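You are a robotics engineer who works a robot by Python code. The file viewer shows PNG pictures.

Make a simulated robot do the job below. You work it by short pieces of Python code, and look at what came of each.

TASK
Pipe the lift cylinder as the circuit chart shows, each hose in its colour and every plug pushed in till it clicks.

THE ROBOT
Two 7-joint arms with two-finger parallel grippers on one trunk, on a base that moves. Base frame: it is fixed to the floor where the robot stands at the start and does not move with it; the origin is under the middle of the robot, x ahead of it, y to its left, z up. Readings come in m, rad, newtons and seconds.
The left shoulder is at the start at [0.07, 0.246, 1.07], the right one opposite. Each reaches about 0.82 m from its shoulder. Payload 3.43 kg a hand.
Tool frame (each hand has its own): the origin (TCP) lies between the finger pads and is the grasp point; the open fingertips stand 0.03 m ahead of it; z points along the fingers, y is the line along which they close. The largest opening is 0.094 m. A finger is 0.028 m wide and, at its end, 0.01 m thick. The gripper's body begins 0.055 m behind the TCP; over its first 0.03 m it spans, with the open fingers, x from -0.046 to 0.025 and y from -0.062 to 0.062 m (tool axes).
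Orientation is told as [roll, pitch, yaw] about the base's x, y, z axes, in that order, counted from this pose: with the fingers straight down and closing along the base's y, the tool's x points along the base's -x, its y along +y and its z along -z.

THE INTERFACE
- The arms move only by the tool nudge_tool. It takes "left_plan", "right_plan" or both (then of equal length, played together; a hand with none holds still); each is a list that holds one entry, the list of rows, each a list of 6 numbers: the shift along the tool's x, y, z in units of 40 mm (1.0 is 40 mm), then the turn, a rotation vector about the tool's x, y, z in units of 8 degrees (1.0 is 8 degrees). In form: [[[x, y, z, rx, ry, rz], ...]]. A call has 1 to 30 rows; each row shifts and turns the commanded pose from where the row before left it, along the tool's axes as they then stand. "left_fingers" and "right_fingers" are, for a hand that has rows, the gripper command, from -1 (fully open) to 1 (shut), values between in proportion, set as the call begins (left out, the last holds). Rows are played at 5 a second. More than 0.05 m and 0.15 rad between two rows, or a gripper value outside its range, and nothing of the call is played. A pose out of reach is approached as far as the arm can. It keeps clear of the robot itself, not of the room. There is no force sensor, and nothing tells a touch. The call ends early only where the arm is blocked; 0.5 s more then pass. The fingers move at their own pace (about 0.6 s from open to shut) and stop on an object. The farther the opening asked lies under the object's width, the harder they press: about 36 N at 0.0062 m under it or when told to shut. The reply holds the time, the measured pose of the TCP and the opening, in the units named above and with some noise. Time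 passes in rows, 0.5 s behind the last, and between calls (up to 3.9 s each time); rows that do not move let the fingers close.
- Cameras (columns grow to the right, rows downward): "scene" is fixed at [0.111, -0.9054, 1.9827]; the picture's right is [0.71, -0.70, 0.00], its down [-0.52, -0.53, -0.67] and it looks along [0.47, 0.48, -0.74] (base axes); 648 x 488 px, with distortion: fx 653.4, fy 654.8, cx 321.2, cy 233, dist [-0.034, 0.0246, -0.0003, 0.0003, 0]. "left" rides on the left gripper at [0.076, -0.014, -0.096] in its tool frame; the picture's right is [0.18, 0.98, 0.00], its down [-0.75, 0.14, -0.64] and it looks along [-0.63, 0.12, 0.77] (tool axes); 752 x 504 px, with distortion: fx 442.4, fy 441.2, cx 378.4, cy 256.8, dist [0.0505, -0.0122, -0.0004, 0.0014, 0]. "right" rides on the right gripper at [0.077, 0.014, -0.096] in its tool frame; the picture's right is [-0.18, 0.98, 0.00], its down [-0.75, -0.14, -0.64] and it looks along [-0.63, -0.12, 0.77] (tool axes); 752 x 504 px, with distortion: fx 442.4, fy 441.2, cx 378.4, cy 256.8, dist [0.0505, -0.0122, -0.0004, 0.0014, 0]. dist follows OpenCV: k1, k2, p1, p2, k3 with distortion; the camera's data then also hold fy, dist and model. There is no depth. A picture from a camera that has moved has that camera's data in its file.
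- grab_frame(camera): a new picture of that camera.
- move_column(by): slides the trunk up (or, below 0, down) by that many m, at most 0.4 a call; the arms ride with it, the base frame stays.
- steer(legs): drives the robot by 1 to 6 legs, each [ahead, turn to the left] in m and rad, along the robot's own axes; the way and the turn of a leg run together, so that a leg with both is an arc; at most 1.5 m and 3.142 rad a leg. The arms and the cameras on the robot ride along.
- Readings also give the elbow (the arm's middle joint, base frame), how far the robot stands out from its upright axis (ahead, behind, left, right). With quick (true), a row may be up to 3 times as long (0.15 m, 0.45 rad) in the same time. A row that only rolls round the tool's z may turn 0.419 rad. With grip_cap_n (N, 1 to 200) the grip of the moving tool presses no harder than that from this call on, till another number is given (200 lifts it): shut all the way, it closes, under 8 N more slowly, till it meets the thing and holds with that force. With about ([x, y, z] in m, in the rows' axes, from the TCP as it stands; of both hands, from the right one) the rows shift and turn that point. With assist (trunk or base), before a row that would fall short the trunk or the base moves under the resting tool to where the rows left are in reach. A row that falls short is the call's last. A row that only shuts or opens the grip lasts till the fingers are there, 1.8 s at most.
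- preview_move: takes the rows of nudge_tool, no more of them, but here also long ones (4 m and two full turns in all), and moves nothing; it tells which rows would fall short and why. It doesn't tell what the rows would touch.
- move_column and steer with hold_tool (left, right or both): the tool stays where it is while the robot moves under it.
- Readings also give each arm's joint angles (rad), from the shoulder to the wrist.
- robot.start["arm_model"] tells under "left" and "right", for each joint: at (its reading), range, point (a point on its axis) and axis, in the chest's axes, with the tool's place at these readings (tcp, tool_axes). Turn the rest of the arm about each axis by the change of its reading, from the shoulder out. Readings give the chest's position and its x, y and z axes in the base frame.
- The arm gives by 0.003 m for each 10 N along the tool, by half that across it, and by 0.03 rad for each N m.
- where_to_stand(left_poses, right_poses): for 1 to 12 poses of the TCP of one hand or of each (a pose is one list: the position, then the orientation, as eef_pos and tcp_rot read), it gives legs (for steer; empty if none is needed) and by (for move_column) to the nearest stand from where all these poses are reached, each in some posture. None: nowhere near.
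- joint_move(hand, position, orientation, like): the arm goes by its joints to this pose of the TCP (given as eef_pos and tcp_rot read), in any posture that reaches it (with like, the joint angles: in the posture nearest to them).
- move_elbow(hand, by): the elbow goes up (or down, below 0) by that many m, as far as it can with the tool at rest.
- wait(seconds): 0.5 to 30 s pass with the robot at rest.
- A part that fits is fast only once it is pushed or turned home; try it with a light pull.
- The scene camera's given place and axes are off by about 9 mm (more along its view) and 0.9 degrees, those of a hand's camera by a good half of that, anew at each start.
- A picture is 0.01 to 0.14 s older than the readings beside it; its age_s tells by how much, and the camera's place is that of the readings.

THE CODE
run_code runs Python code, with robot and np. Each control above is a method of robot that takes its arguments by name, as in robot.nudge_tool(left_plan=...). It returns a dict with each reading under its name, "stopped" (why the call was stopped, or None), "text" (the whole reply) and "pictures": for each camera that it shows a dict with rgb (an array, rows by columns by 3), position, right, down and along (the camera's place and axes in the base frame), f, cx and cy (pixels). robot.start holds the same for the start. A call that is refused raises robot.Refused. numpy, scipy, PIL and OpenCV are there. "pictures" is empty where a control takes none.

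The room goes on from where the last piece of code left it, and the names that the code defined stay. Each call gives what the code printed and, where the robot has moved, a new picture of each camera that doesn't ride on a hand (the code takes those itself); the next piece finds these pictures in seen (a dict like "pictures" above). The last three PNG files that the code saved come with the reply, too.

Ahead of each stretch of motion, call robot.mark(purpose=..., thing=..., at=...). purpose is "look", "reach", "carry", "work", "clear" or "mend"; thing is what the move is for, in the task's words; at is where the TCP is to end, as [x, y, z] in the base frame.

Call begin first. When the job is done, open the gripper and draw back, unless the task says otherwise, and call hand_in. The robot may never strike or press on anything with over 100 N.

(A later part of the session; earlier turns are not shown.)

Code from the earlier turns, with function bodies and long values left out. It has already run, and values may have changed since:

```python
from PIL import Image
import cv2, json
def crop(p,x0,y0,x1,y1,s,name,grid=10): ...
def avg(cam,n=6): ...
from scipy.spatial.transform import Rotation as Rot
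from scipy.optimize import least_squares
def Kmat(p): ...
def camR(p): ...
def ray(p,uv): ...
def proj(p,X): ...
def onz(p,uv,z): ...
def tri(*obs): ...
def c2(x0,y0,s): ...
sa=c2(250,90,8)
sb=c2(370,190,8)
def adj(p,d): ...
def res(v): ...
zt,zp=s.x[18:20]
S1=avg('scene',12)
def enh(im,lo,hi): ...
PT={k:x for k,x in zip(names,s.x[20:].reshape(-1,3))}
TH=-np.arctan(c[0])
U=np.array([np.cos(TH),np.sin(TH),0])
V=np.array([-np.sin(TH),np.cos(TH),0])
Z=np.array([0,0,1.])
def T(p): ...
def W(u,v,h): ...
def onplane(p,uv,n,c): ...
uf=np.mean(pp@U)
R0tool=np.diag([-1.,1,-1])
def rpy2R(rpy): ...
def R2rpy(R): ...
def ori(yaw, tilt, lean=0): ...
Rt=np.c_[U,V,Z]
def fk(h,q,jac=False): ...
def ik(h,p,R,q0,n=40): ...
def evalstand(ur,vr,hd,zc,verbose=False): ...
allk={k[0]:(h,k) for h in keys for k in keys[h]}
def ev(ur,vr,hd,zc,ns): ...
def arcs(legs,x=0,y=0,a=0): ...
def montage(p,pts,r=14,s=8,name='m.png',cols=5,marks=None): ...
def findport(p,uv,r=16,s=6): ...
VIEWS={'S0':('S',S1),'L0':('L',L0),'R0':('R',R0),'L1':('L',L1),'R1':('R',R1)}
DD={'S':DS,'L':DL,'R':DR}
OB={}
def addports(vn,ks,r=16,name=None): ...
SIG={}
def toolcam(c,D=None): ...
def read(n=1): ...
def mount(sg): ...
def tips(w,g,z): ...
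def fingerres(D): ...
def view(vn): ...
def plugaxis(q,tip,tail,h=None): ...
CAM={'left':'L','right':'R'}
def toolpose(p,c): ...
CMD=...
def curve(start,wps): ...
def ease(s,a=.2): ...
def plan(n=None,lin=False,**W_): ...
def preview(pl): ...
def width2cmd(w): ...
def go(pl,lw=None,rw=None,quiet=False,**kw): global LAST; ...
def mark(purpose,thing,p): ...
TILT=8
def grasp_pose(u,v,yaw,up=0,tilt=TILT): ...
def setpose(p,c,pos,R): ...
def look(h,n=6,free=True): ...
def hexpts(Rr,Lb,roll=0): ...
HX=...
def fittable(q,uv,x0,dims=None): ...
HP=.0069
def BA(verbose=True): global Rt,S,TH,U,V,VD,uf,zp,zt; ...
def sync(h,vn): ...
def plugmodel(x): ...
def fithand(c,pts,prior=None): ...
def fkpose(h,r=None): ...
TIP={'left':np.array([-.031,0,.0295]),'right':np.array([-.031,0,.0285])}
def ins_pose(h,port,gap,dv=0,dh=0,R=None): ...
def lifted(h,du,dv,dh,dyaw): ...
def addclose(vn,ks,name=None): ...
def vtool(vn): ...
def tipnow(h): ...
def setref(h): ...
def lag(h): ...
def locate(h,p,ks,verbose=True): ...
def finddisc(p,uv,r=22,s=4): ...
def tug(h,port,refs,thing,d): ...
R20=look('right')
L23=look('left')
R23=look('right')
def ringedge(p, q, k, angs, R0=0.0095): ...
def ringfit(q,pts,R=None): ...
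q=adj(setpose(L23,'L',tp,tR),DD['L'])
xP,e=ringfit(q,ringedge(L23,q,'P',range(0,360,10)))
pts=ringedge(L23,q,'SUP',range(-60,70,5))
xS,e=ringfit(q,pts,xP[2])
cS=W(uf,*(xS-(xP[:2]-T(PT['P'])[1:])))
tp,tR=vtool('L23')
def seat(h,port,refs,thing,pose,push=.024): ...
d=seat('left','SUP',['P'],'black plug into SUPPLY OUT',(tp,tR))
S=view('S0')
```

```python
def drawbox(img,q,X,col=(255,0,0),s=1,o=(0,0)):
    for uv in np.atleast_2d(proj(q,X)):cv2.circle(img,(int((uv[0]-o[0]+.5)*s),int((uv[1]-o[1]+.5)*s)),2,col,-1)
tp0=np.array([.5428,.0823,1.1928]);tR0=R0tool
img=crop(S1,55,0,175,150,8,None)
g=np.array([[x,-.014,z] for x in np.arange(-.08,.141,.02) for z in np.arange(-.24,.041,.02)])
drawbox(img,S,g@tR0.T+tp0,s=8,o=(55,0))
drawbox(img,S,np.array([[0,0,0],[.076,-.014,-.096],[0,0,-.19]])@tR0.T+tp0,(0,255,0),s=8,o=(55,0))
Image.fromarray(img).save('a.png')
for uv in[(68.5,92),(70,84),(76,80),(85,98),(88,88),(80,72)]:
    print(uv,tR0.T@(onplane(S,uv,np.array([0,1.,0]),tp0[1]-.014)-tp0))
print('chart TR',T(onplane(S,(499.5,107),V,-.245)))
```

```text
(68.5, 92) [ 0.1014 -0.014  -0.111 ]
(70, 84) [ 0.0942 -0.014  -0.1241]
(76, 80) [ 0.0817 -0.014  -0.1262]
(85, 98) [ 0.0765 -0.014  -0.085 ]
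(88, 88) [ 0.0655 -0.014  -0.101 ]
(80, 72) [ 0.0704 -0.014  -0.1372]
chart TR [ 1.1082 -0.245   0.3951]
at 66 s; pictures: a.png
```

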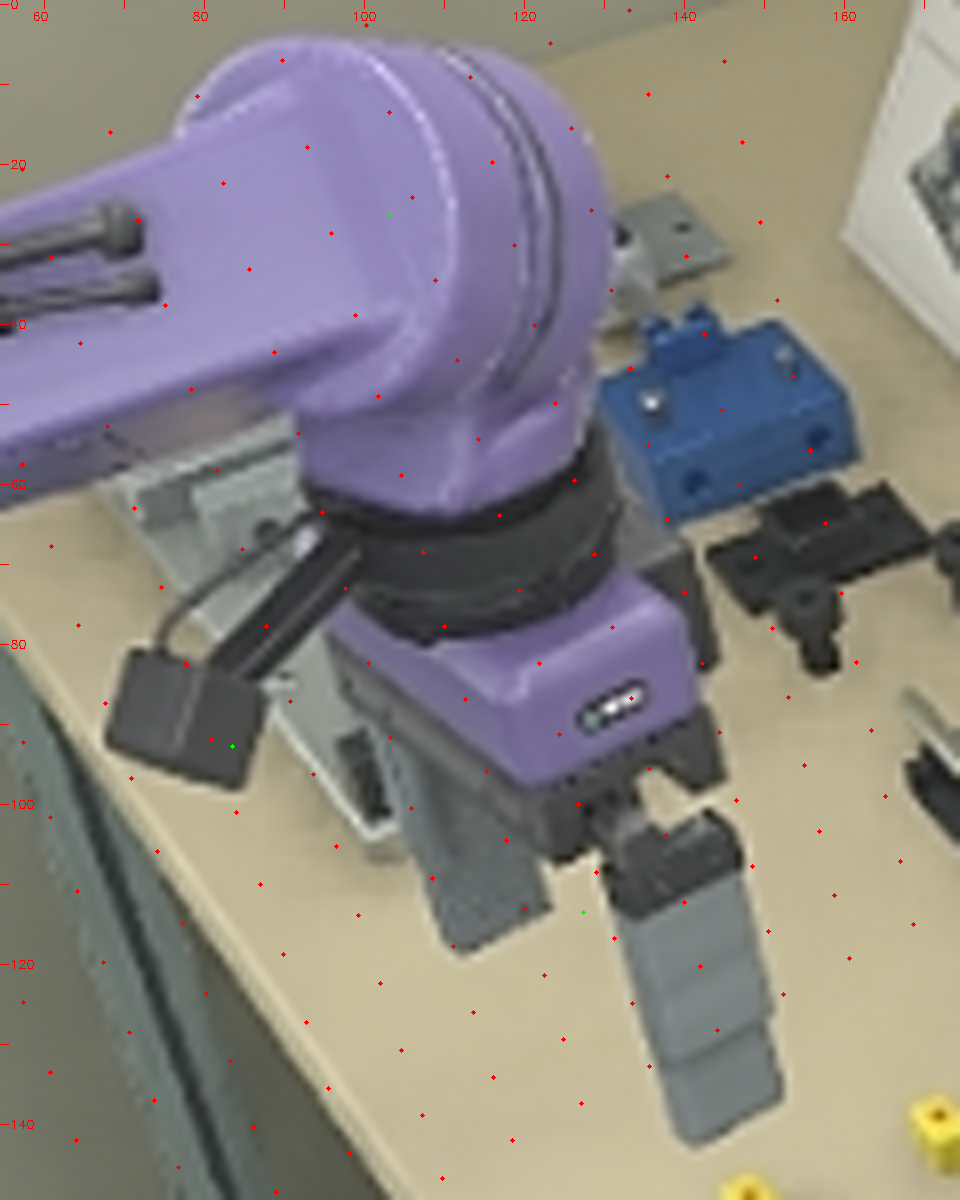

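```python
g0=ins_pose('left','SUP',-.0130)
mark('clear','plug in SUPPLY OUT',W(.70,.27,.20))
go(plan(n=2,left=[g0]),lw=.034)
pl=plan(left=[lifted('left',-.008,0,.04,0),(W(.70,.27,.20),ori(0,TILT))]);preview(pl)
go(pl)
x,y,a=arcs([[.06,.32]],.2738,-.077,-.229)
def ride(pose,b0,b1):
    Rd=Rot.from_euler('z',b1[2]-b0[2]).as_matrix();return Rd@(pose[0]-np.r_[b0[:2],0])+np.r_[b1[:2],0],Rd@pose[1]
b0=np.array([.2738,-.077,-.229])
for h in CMD:print(h,'after arc',T(ride(CMD[h],b0,np.array([x,y,a]))[0]))
mark('carry','black hose to VALVE P',ride(CMD['right'],b0,np.array([x,y,a]))[0])
r=robot.steer(legs=[[.06,.32]]);LAST=r;print(r['text'])
b1=np.array(r['robot x, y, heading'])
for h in CMD:CMD[h]=ride(CMD[h],b0,b1)
BASE=(np.r_[b1[:2],1.07],Rot.from_euler('z',b1[2]).as_matrix())
R24=look('right');L24=look('left');crop(R24,0,0,752,420,2,'b.png',20)
```

```text
left t 67.0 at [0.8811 0.2658 0.0729] err mm [-1.2  1.5 -1.2] rot err deg [ 0.11 -0.14 -0.07] w 0.0344 q [2.328, 0.7, 0.48, 1.548, -0.688, -1.175, 0.799]
8 rows: every row is in reach
left t 69.2 at [0.6973 0.2711 0.1982] err mm [-2.7  1.1 -1.8] rot err deg [ 0.23 -0.25 -0.17] w 0.0344 q [2.981, 1.349, 0.534, 2.203, -0.618, -1.993, 1.445]
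left after arc [0.6441 0.3921 0.2   ]
right after arc [0.8067 0.1875 0.1081]
time: 71.0
left_eef_pos: [0.6991, 0.2771, 1.0167]
left_tcp_rot: [0.003, -0.14, 0.147]
left_width: 0.0344
left_joint angles: [2.974, 1.347, 0.541, 2.201, -0.614, -1.997, 1.447]
left_elbow: [0.3958, 0.4503, 1.1428]
right_eef_pos: [0.8257, 0.0451, 0.928]
right_tcp_rot: [0.001, -0.141, 0.15]
right_width: 0.0142
right_joint angles: [2.047, -0.019, 1.148, 1.36, -0.702, -1.471, 1.599]
right_elbow: [0.683, -0.2682, 1.1926]
trunk travel left (down, up): [-0.649, 0.191]
robot x, y, heading: [0.3337, -0.0811, 0.091]
stands out: [0.541, 0.272, 0.6, 0.309]
chest position: [0.3334, -0.0818, 1.0694]
chest axes: [[0.996, 0.0894, -0.0006], [-0.0894, 0.996, -0.0007], [0.0005, 0.0007, 1.0]]
right meas-cmd mm [-1.  -2.9  0.4] deg [0.15 0.03 0.04]
left meas-cmd mm [-3.5  0.3 -3.4] deg [ 0.12  0.04 -0.09]
at 71 s; pictures: scene, b.png
```

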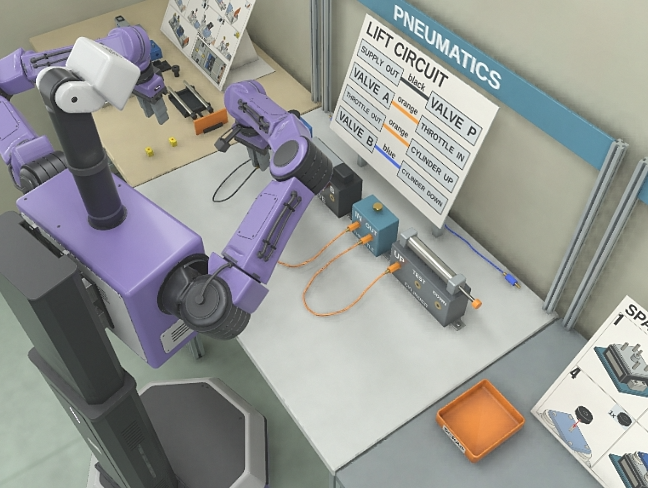

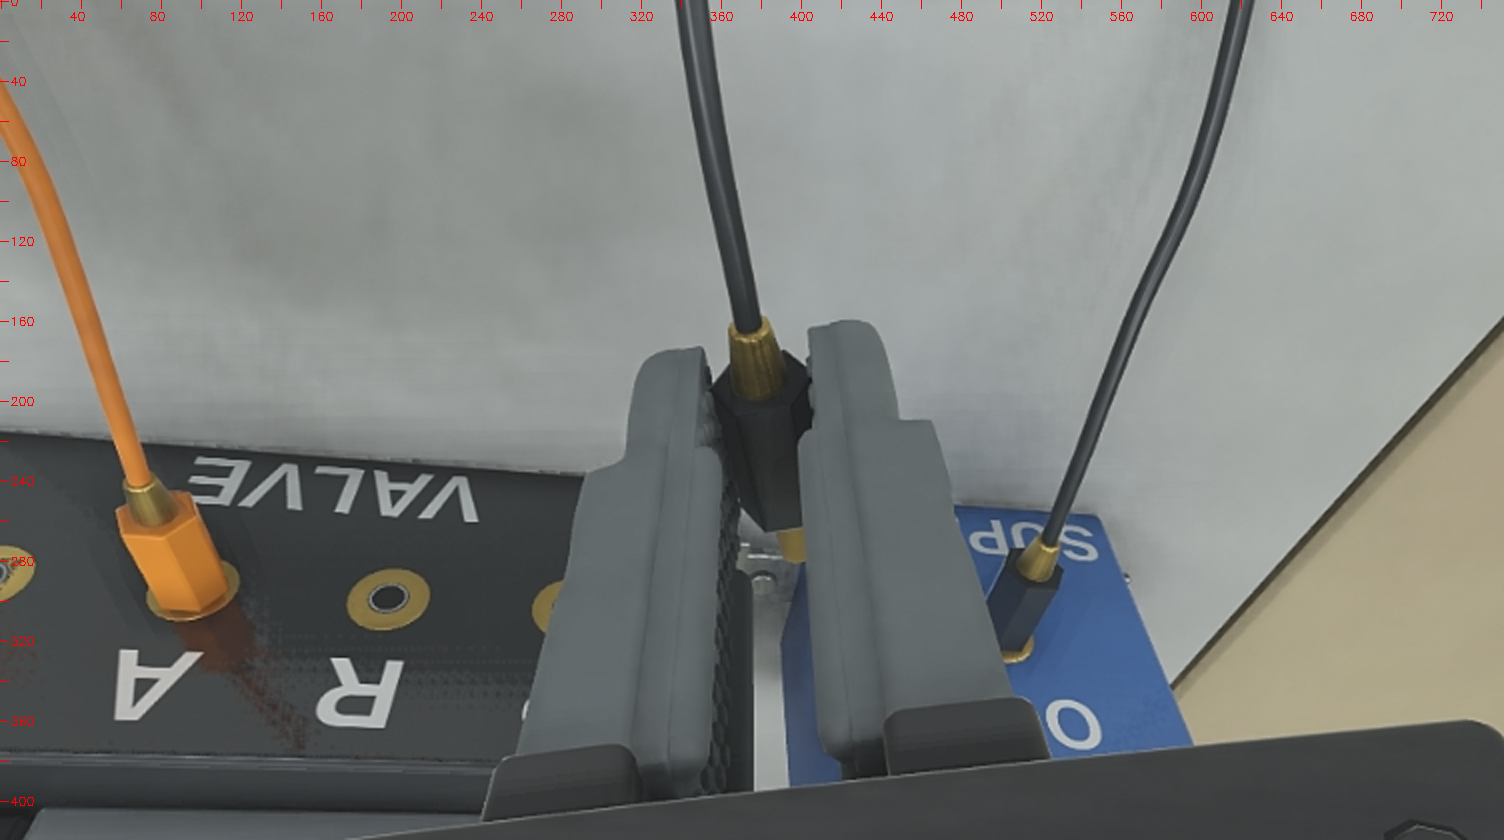

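```python
tp,tR=locate('right',R24,['R']);CMD['right']=(tp,tR);CMD['left']=L24['tool']
gr=ins_pose('right','P',.011)
pl=plan(n=5,right=[gr]);preview(pl)
mark('carry','black hose to VALVE P',gr[0]);go(pl)
R25=look('right');crop(R25,0,0,752,420,2,'b.png',20);crop(R25,310,150,470,330,6,'c.png',10)
tp,tR=locate('right',R25,['R','B']);print(T(PT['P']),T(fkpose('right')[0]),T(tp))
```

```text
right seen ['R'] tip [0.8379 0.1957 0.084 ] depth mm -65.8 e mm [ 0.2 -0.1  0.1]
5 rows: every row is in reach
right t 72.6 at [0.8577 0.1504 0.0758] err mm [-1.4 -0.3  1.5] rot err deg [-0.11 -0.14 -0.16] w 0.0142 q [2.012, 0.007, 1.025, 1.297, -0.707, -1.421, 1.777]
right meas-cmd mm [-1.4 -0.9  1.6] deg [-0.13 -0.15 -0.17]
right seen ['B'] tip [0.8914 0.15   0.0513] depth mm -12.4 e mm [ 0.2 -0.2  0.2]
[0.9038 0.1507 0.0499] [0.8578 0.1532 0.0761] [0.8576 0.1501 0.0756]
at 73 s; pictures: scene, b.png, c.png
```

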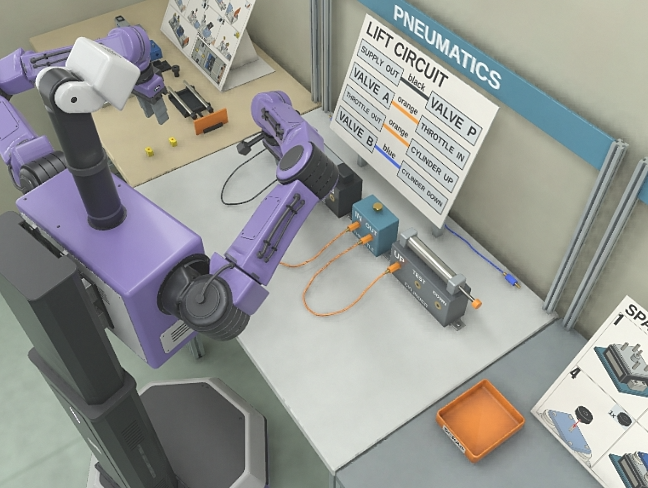

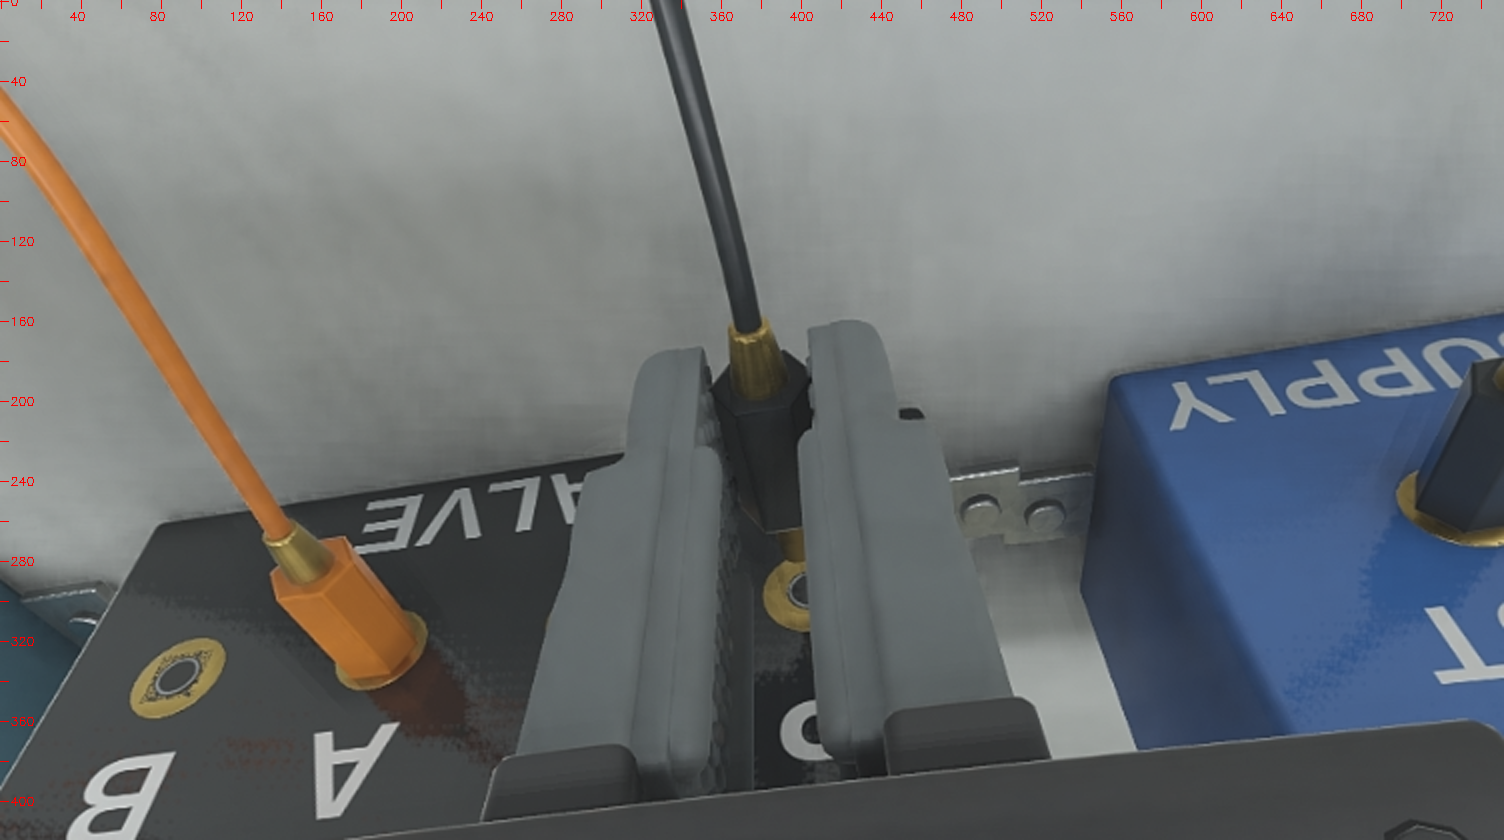

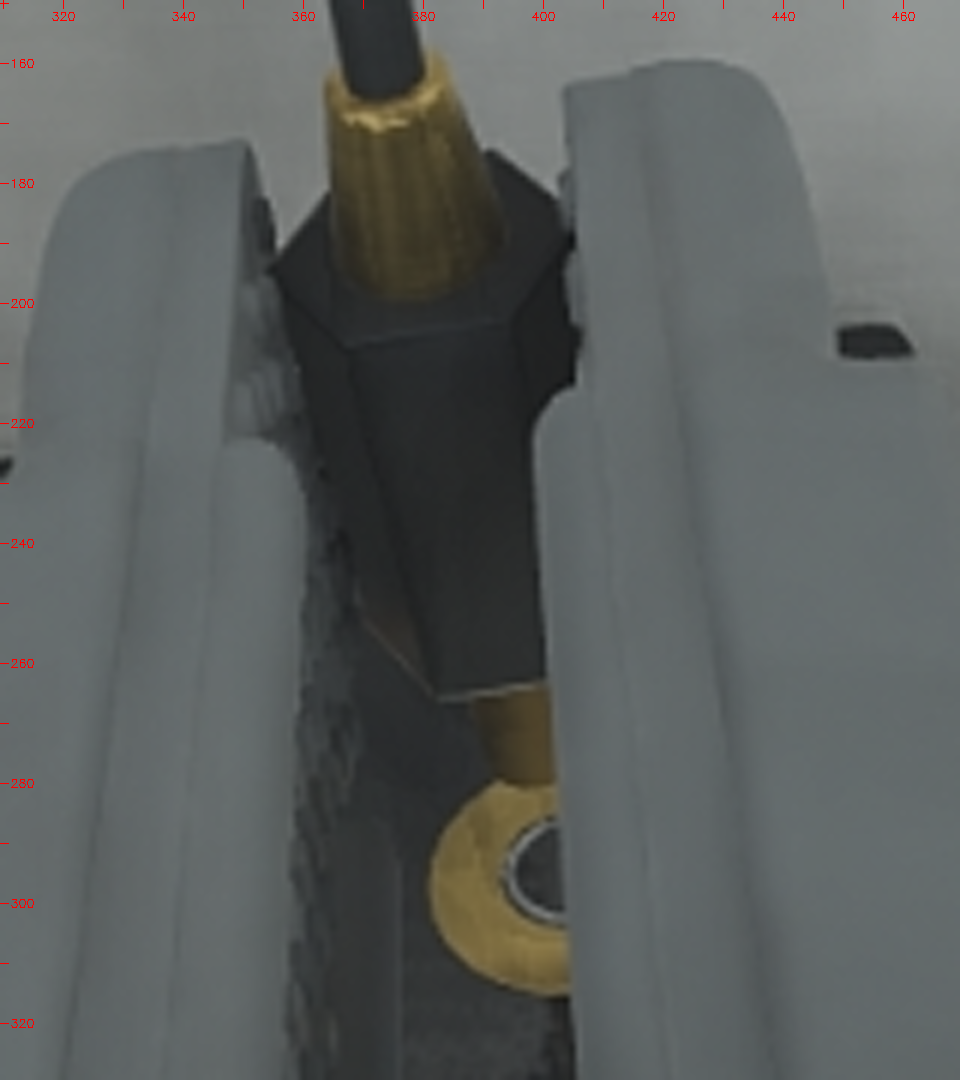

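```python
def locate2(h,p,rings,discs=(),off=.0004):
    c=CAM[h];tp,tR=locate(h,p,list(discs),False);q=adj(setpose(p,c,tp,tR),DD[c])
    E={k:ringedge(p,q,k,a) for k,a in rings.items()};ob={k:finddisc(q,proj(q,PT[k])) for k in discs};ob={k:v for k,v in ob.items() if v is not None}
    def f(e):
        q=adj(p,DD[c]+e);r=[e/np.array([.001]*3+[.0015]*3)]
        for k,pts in E.items():
            X=np.array([onplane(q,uv,U,uf+off) for uv in pts]);r.append((np.linalg.norm((X-PT[k])@Rt[:,1:],axis=1)-.0094)/(.00008*np.sqrt(len(pts))))
        for k,uv in ob.items():r.append((proj(q,PT[k])-uv)/.4)
        return np.concatenate(r)
    s_=least_squares(f,np.zeros(6),x_scale=.001);e=s_.x;tp,tR=toolpose(adj(p,e),c);t=T(tp+tR@TIP[h])
    print(h,{k:len(v) for k,v in E.items()},list(ob),'tip',t,'depth',round((t[0]-uf)*1000,1),'e',(e[:3]*1000).round(1),'cost',round(s_.cost,1));return tp,tR
locate2('right',R20,{'UP':range(110,240,5),'TEST':range(0,360,10),'DOWN':range(0,360,10)},['TEST','DOWN'])
tp,tR=locate2('right',R25,{'P':range(110,240,5),'B':range(0,360,10)},['B'])
```

```text
right {'UP': 26, 'TEST': 36, 'DOWN': 36} ['TEST', 'DOWN'] tip [ 0.8956 -0.234   0.0479] depth -8.2 e [0.5 0.2 0.2] cost 0.9
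right {'P': 26, 'B': 36} ['B'] tip [0.8912 0.1502 0.0515] depth -12.5 e [ 0.4 -0.3 -0.1] cost 2.0
at 73 s; pictures: none, as the robot has not moved
```

```python
d=seat('right','P',['B'],'black plug into VALVE P',(tp,tR),push=.025)
if d>.0128:d2=tug('right','P',['B'],'plug in VALVE P',d)
```

```text
right t 74.1 at [0.8775 0.1502 0.0734] err mm [-0.  -0.5 -0.9] rot err deg [-0.17 -0.02 -0.11] w 0.0142 q [1.981, -0.01, 1.018, 1.204, -0.688, -1.442, 1.717]
right tip cmd [0.9113 0.1507 0.0499] depth mm 7.5 fk lag mm [0.2 0.6 1.1]
right meas-cmd mm [ 0.4 -0.4 -0.1] deg [-0.14 -0.01 -0.08]
right seen ['B'] tip [0.9113 0.1499 0.0498] depth mm 7.6 e mm [-0.4 -0.2 -0.2]
right t 75.3 at [0.8844 0.151  0.0752] err mm [-10.7   0.2   0.9] rot err deg [0.17 0.72 0.17] w 0.0142 q [1.953, -0.017, 1.018, 1.141, -0.663, -1.461, 1.67]
right tip cmd [0.9288 0.1507 0.0499] depth mm 25.0 fk lag mm [-6.4  0.  -1.4]
right meas-cmd mm [-10.4   0.1   1. ] deg [0.21 0.84 0.1 ]
right seen ['B'] tip [0.918  0.1509 0.0505] depth mm 14.2 e mm [-0.1  0.1 -0. ]
right t 76.2 at [0.8842 0.1499 0.0753] err mm [ 3.7 -0.8  1. ] rot err deg [ 0.51 -0.25  0.04] w 0.0142 q [1.969, 0.0, 1.028, 1.196, -0.709, -1.438, 1.709]
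right tip cmd [0.9142 0.1507 0.0499] depth mm 10.4 fk lag mm [ 3.  -0.1  0.9]
right meas-cmd mm [ 3.6 -0.1  1.1] deg [ 0.47 -0.27  0.  ]
right seen ['B'] tip [0.9176 0.151  0.0507] depth mm 13.9 e mm [ 0.1 -0.5  0.1]
at 76 s; pictures: scene, a.png, b.png
```

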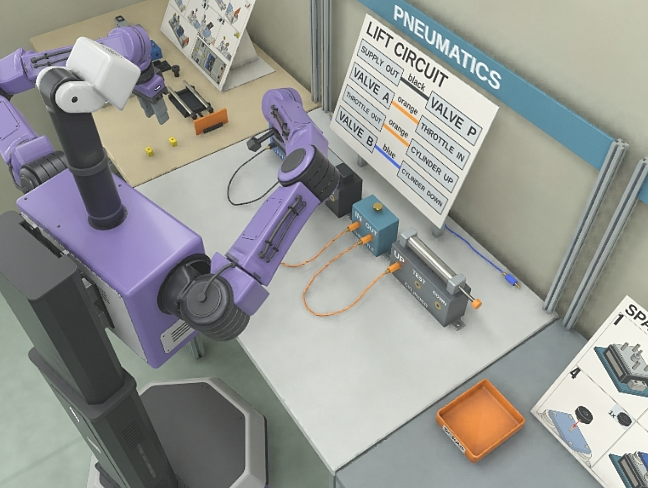

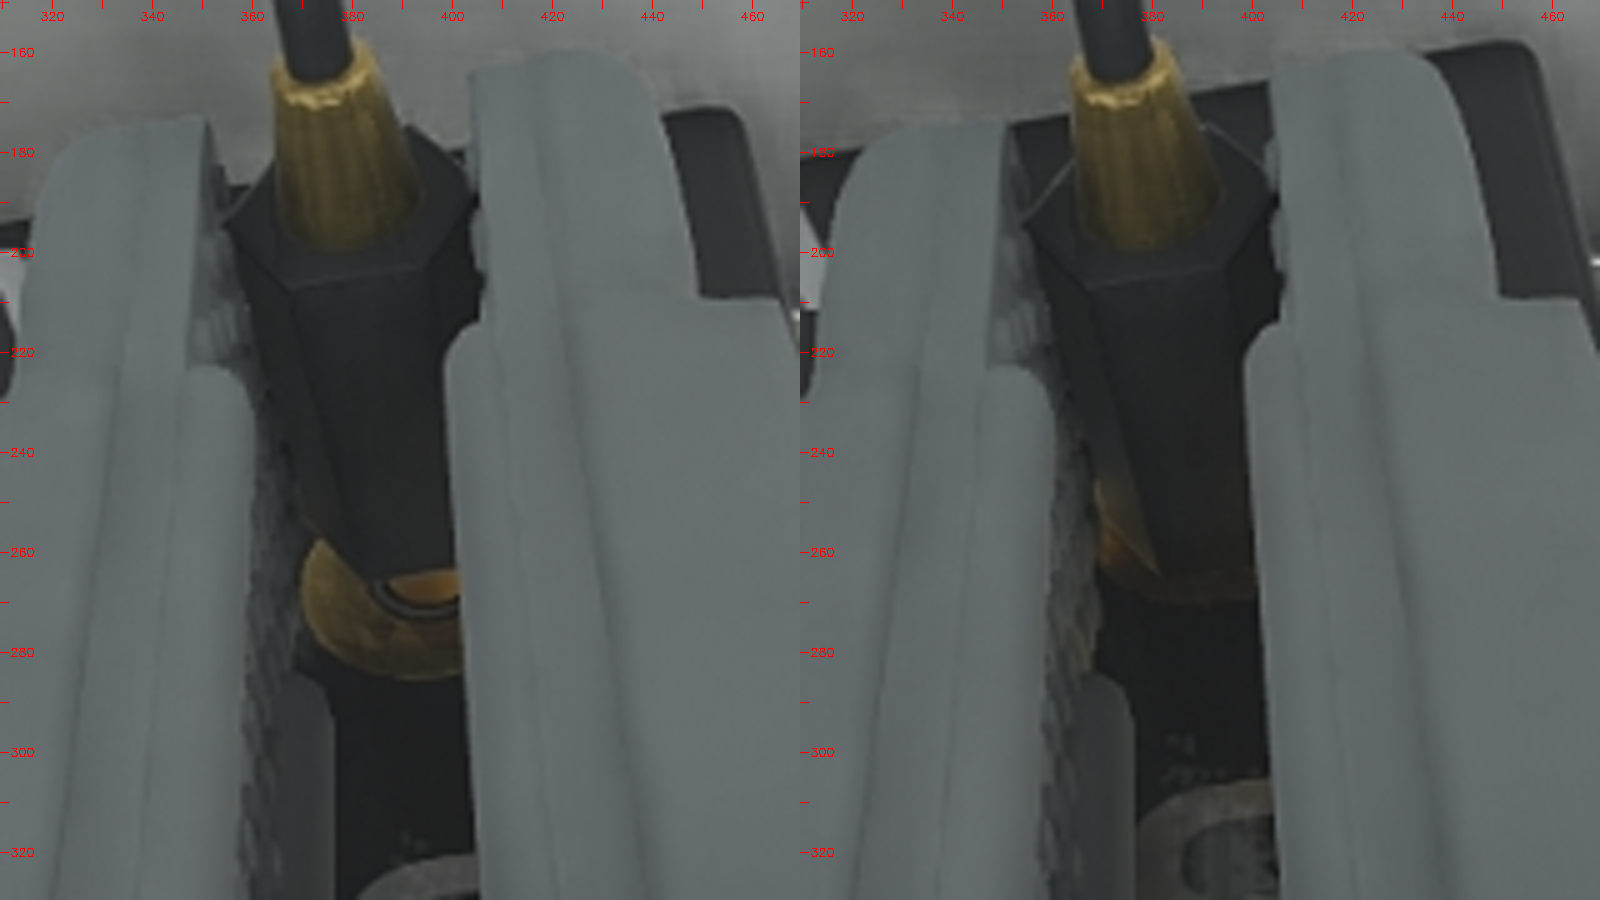

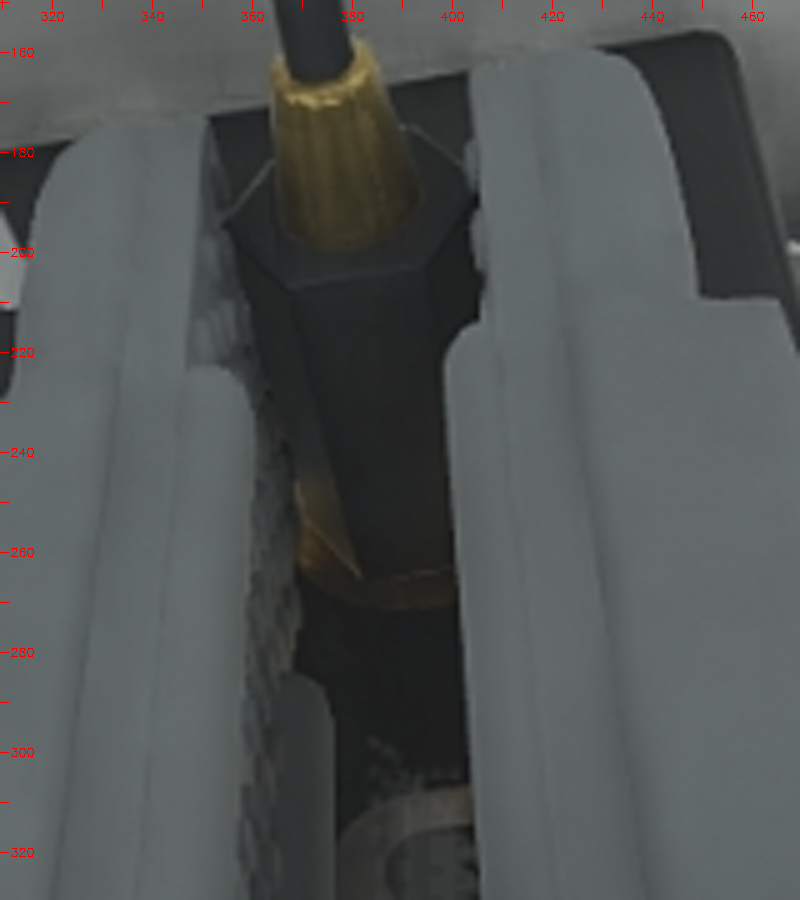

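```python
g0=ins_pose('right','P',-.0140)
mark('clear','plug in VALVE P',g0[0])
go(plan(n=2,right=[g0]),rw=.034)
gr=(W(1.055,-.383,.095),ori(-90,3))
pl=plan(right=[lifted('right',-.01,0,.04,0),(W(.83,-.02,.175),ori(-30,6)),(W(.86,-.30,.19),ori(-75,4)),(W(.99,-.385,.175),ori(-90,3)),gr]);preview(pl)
# clearance of camera and fingertips along the way
for p,R in pl['right'][1][::2]:print(T(p).round(3),'cam',T(p+R@[.10,.014,-.11]).round(3),'tips',T(p+R@[0,0,.03])[2].round(3))
g2=grasp_pose(1.074,-.387,-90,0,3)
print(robot.preview_move(right_plan=[pl['right'][0]+[[float(x) for x in np.r_[gr[1].T@(g2[0]-gr[0])/.04,0,0,0]]]])['text'] if len(pl['right'][0])<30 else 'long')
```

```text
right t 77.1 at [0.8865 0.1497 0.0719] err mm [ 2.4 -1.  -2.4] rot err deg [ 0.   -0.08  0.09] w 0.0345 q [1.962, -0.005, 1.026, 1.18, -0.702, -1.449, 1.702]
25 rows: every row is in reach
[0.883 0.151 0.078] cam [0.769 0.165 0.173] tips 0.049
[0.876 0.151 0.11 ] cam [0.762 0.165 0.205] tips 0.08
[0.857 0.124 0.141] cam [0.744 0.147 0.236] tips 0.111
[0.835 0.04  0.166] cam [0.734 0.091 0.264] tips 0.136
[ 0.831 -0.041  0.177] cam [0.747 0.032 0.276] tips 0.147
[ 0.837 -0.12   0.183] cam [ 0.772 -0.031  0.284] tips 0.153
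[ 0.846 -0.202  0.188] cam [ 0.803 -0.101  0.289] tips 0.158
[ 0.856 -0.276  0.19 ] cam [ 0.835 -0.169  0.292] tips 0.16
[ 0.885 -0.337  0.188] cam [ 0.882 -0.229  0.292] tips 0.159
[ 0.963 -0.379  0.18 ] cam [ 0.975 -0.273  0.285] tips 0.15
[ 1.018 -0.386  0.154] cam [ 1.032 -0.28   0.259] tips 0.124
[ 1.046 -0.384  0.111] cam [ 1.06  -0.279  0.216] tips 0.081
[ 1.055 -0.383  0.095] cam [ 1.069 -0.277  0.2  ] tips 0.065
every row is in reach
at 77 s; pictures: scene
```

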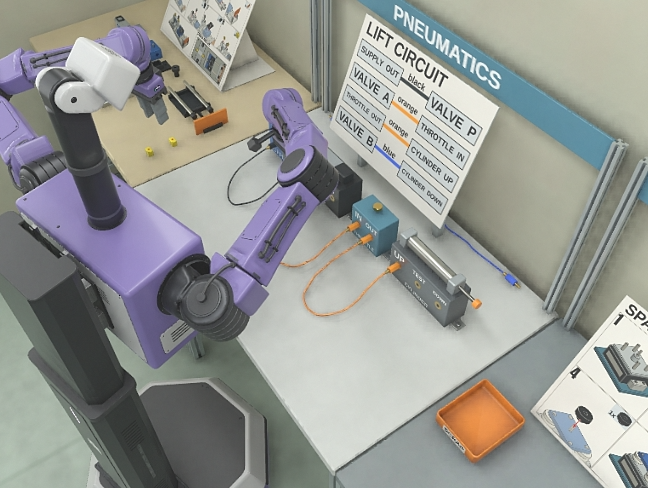

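```python
mark('reach','blue hose plug',gr[0]);go(pl);print(T(np.array(LAST['right_elbow'])))
R26=look('right');crop(R26,0,0,752,504,2,'b.png',20)
```

```text
right t 82.4 at [ 1.0582 -0.3815  0.0946] err mm [ 3.2  1.5 -0.4] rot err deg [0.13 0.34 0.11] w 0.0345 q [2.012, 0.74, 0.595, 0.761, -0.401, -1.681, 2.138]
[ 0.7277 -0.3658  0.3243]
right meas-cmd mm [ 3.6  1.4 -0.3] deg [0.16 0.35 0.11]
at 82 s; pictures: scene, b.png
```

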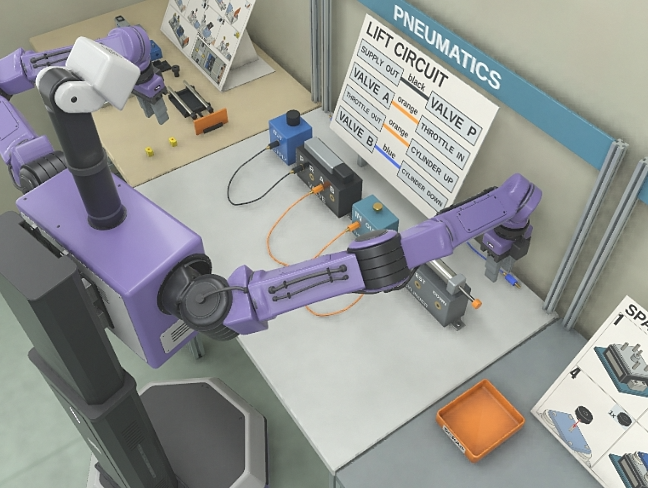

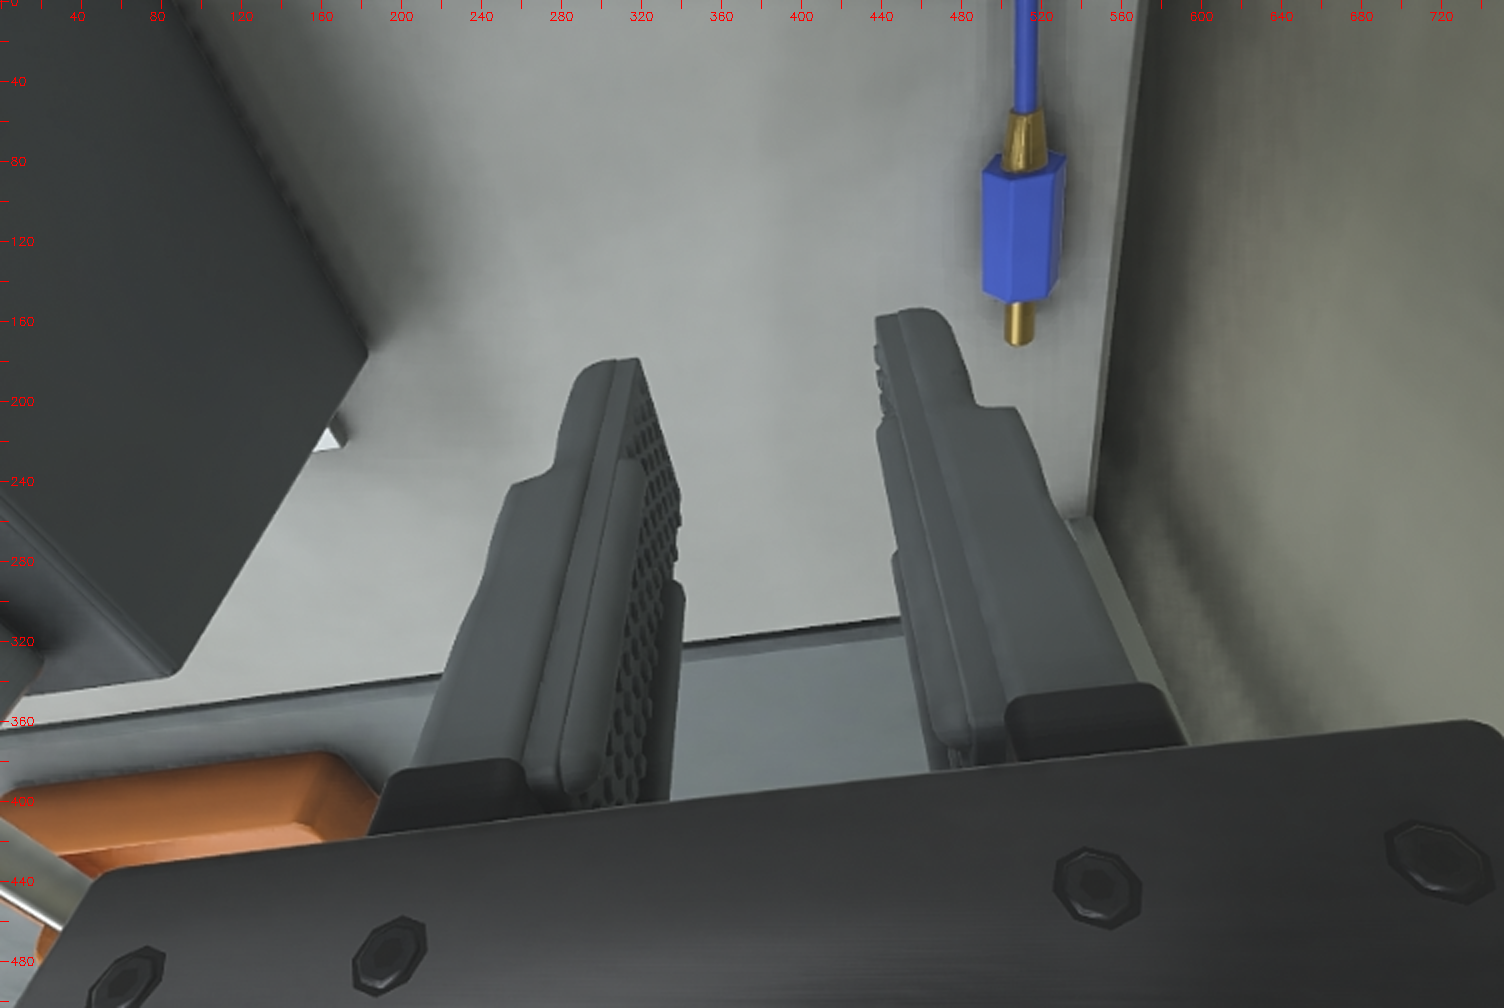

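```python
VIEWS['R26']=('R',R26);q=view('R26')
for uv in[(574,262),(590,292),(612,330),(634,358)]:print('shadow of post',T(onplane(q,uv,V,-.49)))
for uv in[(574,0),(556,170),(547,256)]:print('edge',T(onz(q,uv,zt)))
print('cyl corner',T(onz(q,(184,177),zt)))
crop(R26,470,45,560,185,8,'a.png');crop(enh(R26['rgb'],0,140),500,0,752,380,3,'b.png',20)
```

```text
shadow of post [ 1.1503 -0.49   -0.0042]
shadow of post [ 1.1507 -0.49    0.0193]
shadow of post [ 1.1519 -0.49    0.0448]
shadow of post [ 1.1549 -0.49    0.0613]
edge [ 1.1332 -0.3528  0.    ]
edge [ 1.1337 -0.4234  0.    ]
edge [ 1.1337 -0.4784  0.    ]
cyl corner [ 0.9619 -0.3953  0.    ]
at 82 s; pictures: a.png, b.png
```

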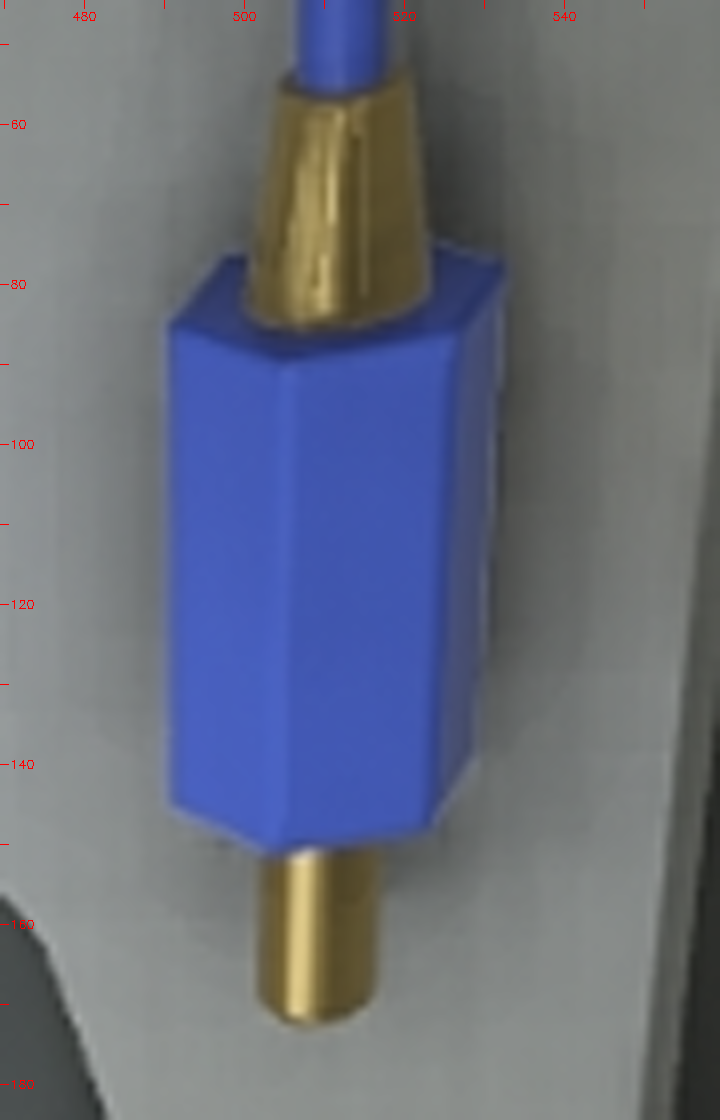

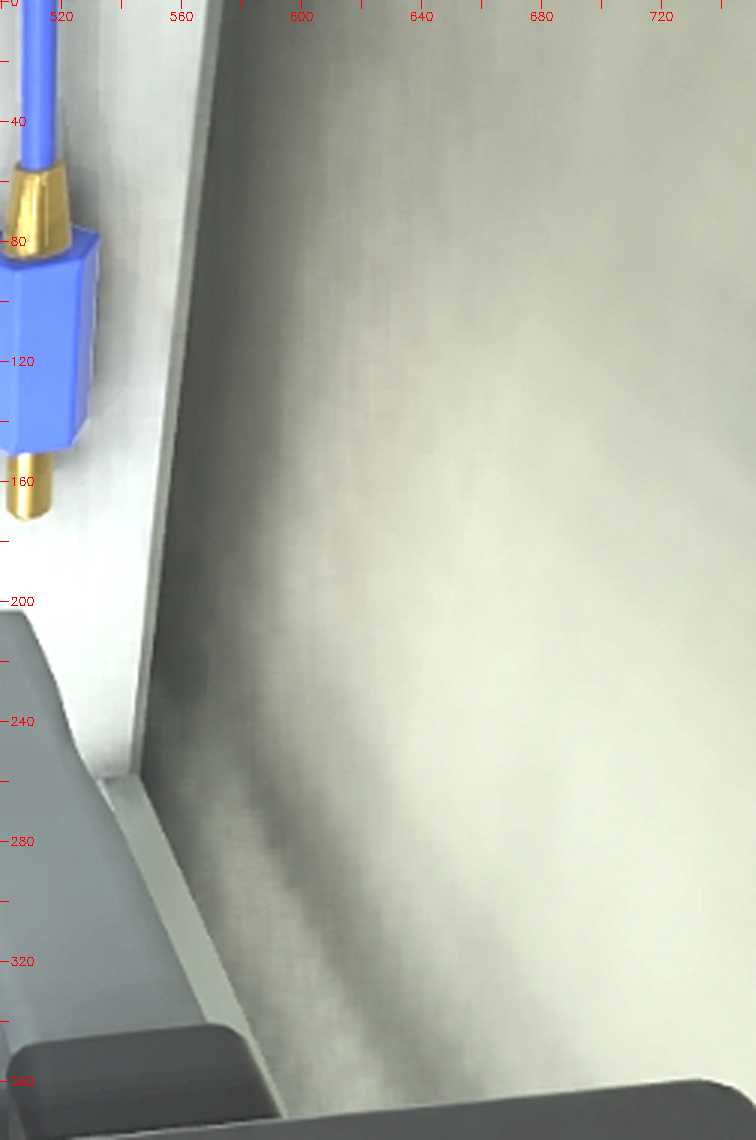

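```python
r4=c2(470,45,8)
HX['R26']=np.array([r4(*p) for p in[(167,324),(288,362),(454,334),(507,262),(169,803),(272,856),(428,828),(478,755)]])
xr,e=fittable(view('R26'),HX['R26'],np.r_[1.11,-.387,-1.6]);print(xr,np.degrees(xr[2]),e)
sync('right','R26')
g2=grasp_pose(xr[0]-.0335,xr[1]+.0005,-90,-.0003,3)
pl=plan(n=6,right=[(g2[0]+.035*Z-.003*U,g2[1]),g2]);preview(pl);print(T(g2[0]))
mark('reach','blue hose plug',g2[0]);go(pl,rw=.094)
R27=look('right');crop(R27,0,0,752,504,2,'b.png',20);crop(R27,440,100,600,280,6,'a.png')
```

```text
[ 1.1107 -0.3877 -1.575   0.008   0.026 ] -90.23835150675899 0.5605021229685576
6 rows: every row is in reach
[ 1.0772 -0.3817  0.0314]
right t 84.1 at [ 1.0752 -0.3835  0.0312] err mm [-2.  -1.9 -0.2] rot err deg [-0.09  0.06  0.13] w 0.0936 q [1.773, 0.651, 0.623, 0.529, -0.342, -1.599, 2.014]
right meas-cmd mm [-2.  -2.4  0.4] deg [-0.1  -0.03  0.15]
at 84 s; pictures: scene, b.png, a.png
```

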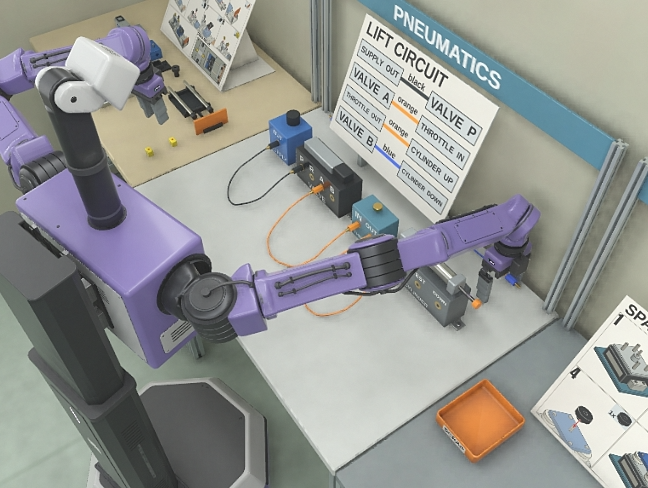

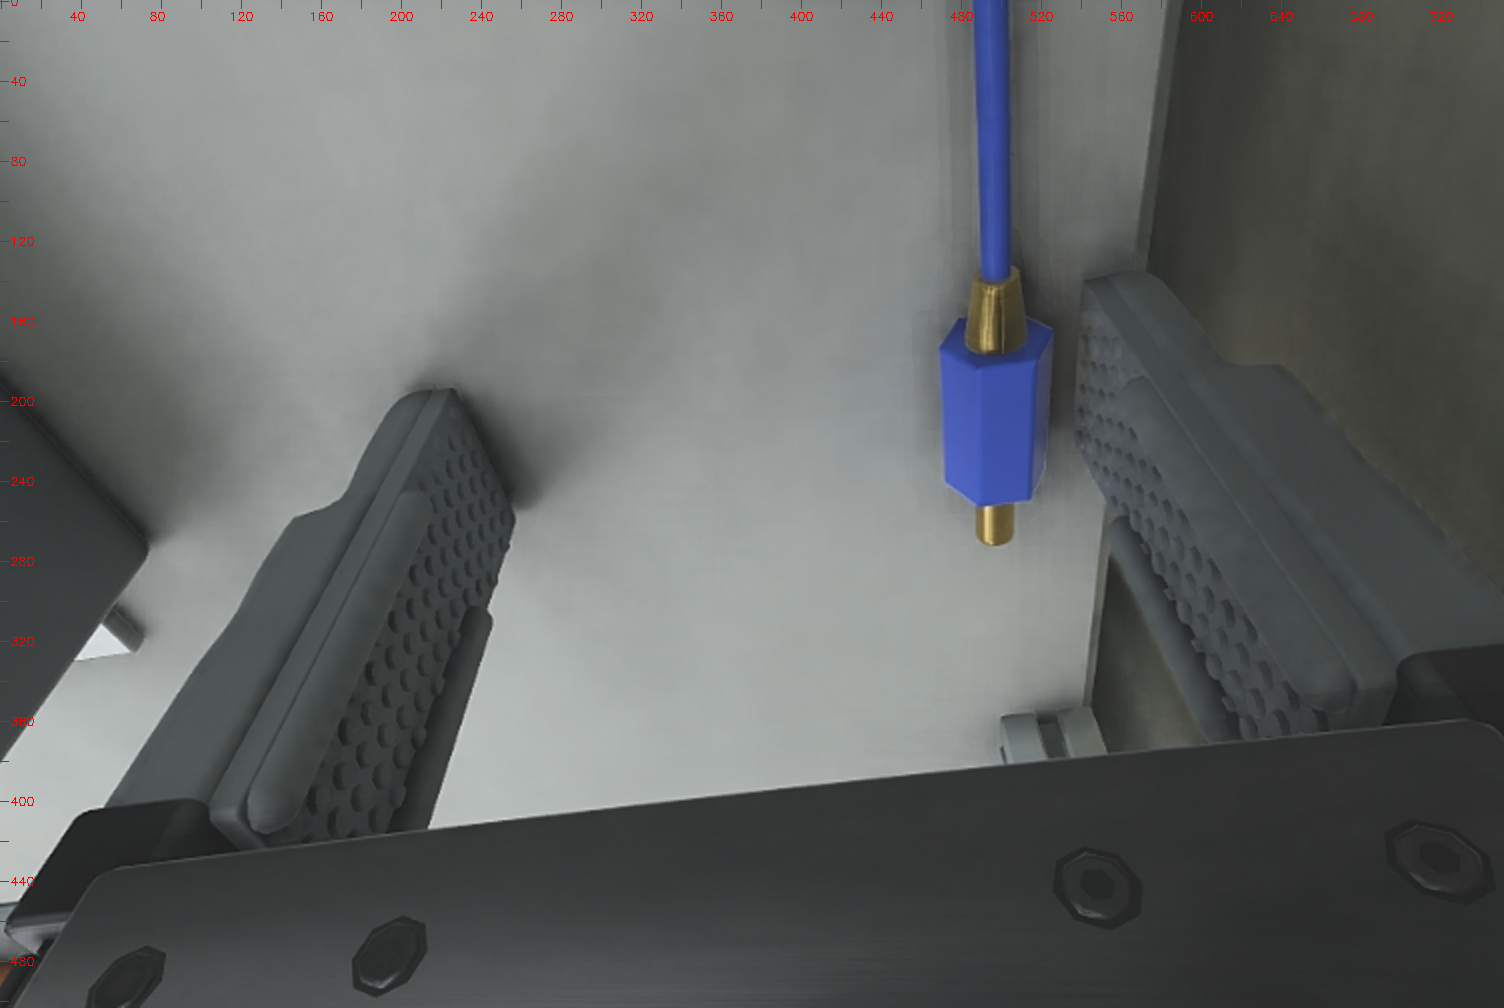

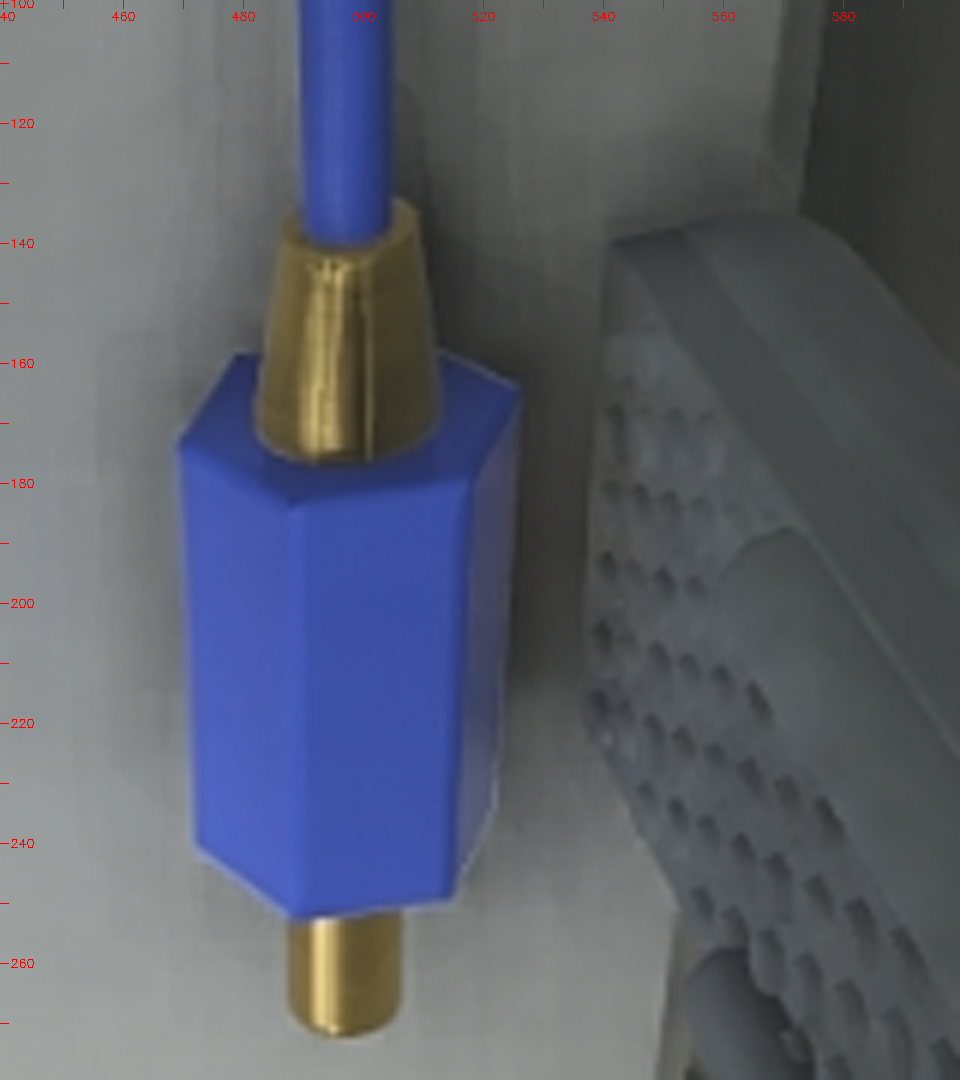

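```python
VIEWS['R27']=('R',R27);r5=c2(440,100,6)
HX['R27']=np.array([r5(*p) for p in[(178,447),(294,506),(470,478),(520,388),(196,848),(293,920),(454,900),(497,805)]])
x,e=fittable(view('R27'),HX['R27'],np.r_[1.11,-.387,-1.6]);tp,tR=vtool('R27');cw=W(x[0],x[1],HP);print(x,e,'centre in tool',tR.T@(cw-tp),'body front ahead of finger corner mm',1000*((T(tp+tR@[-.014,0,.03])[1])-(x[1]-.013)))
go(plan(n=4,right=[(CMD['right'][0]+.002*V,CMD['right'][1])]),rw=0)
R28=look('right');crop(R28,0,0,752,504,2,'b.png',20);crop(enh(R28['rgb'],0,170),310,150,470,330,6,'a.png')
```

```text
[ 1.1096 -0.3882 -1.5729  0.008   0.0261] 0.672318496942296 centre in tool [-0.003   0.0344  0.0251] body front ahead of finger corner mm 1.615962028358564
right t 85.7 at [ 1.0749 -0.3836  0.0302] err mm [-2.3 -3.9 -1.2] rot err deg [-0.09 -0.06  0.13] w 0.0147 q [1.78, 0.656, 0.62, 0.543, -0.344, -1.592, 2.016]
right meas-cmd mm [-2.2 -3.7 -1.2] deg [ 0.   -0.09  0.13]
at 86 s; pictures: scene, b.png, a.png
```

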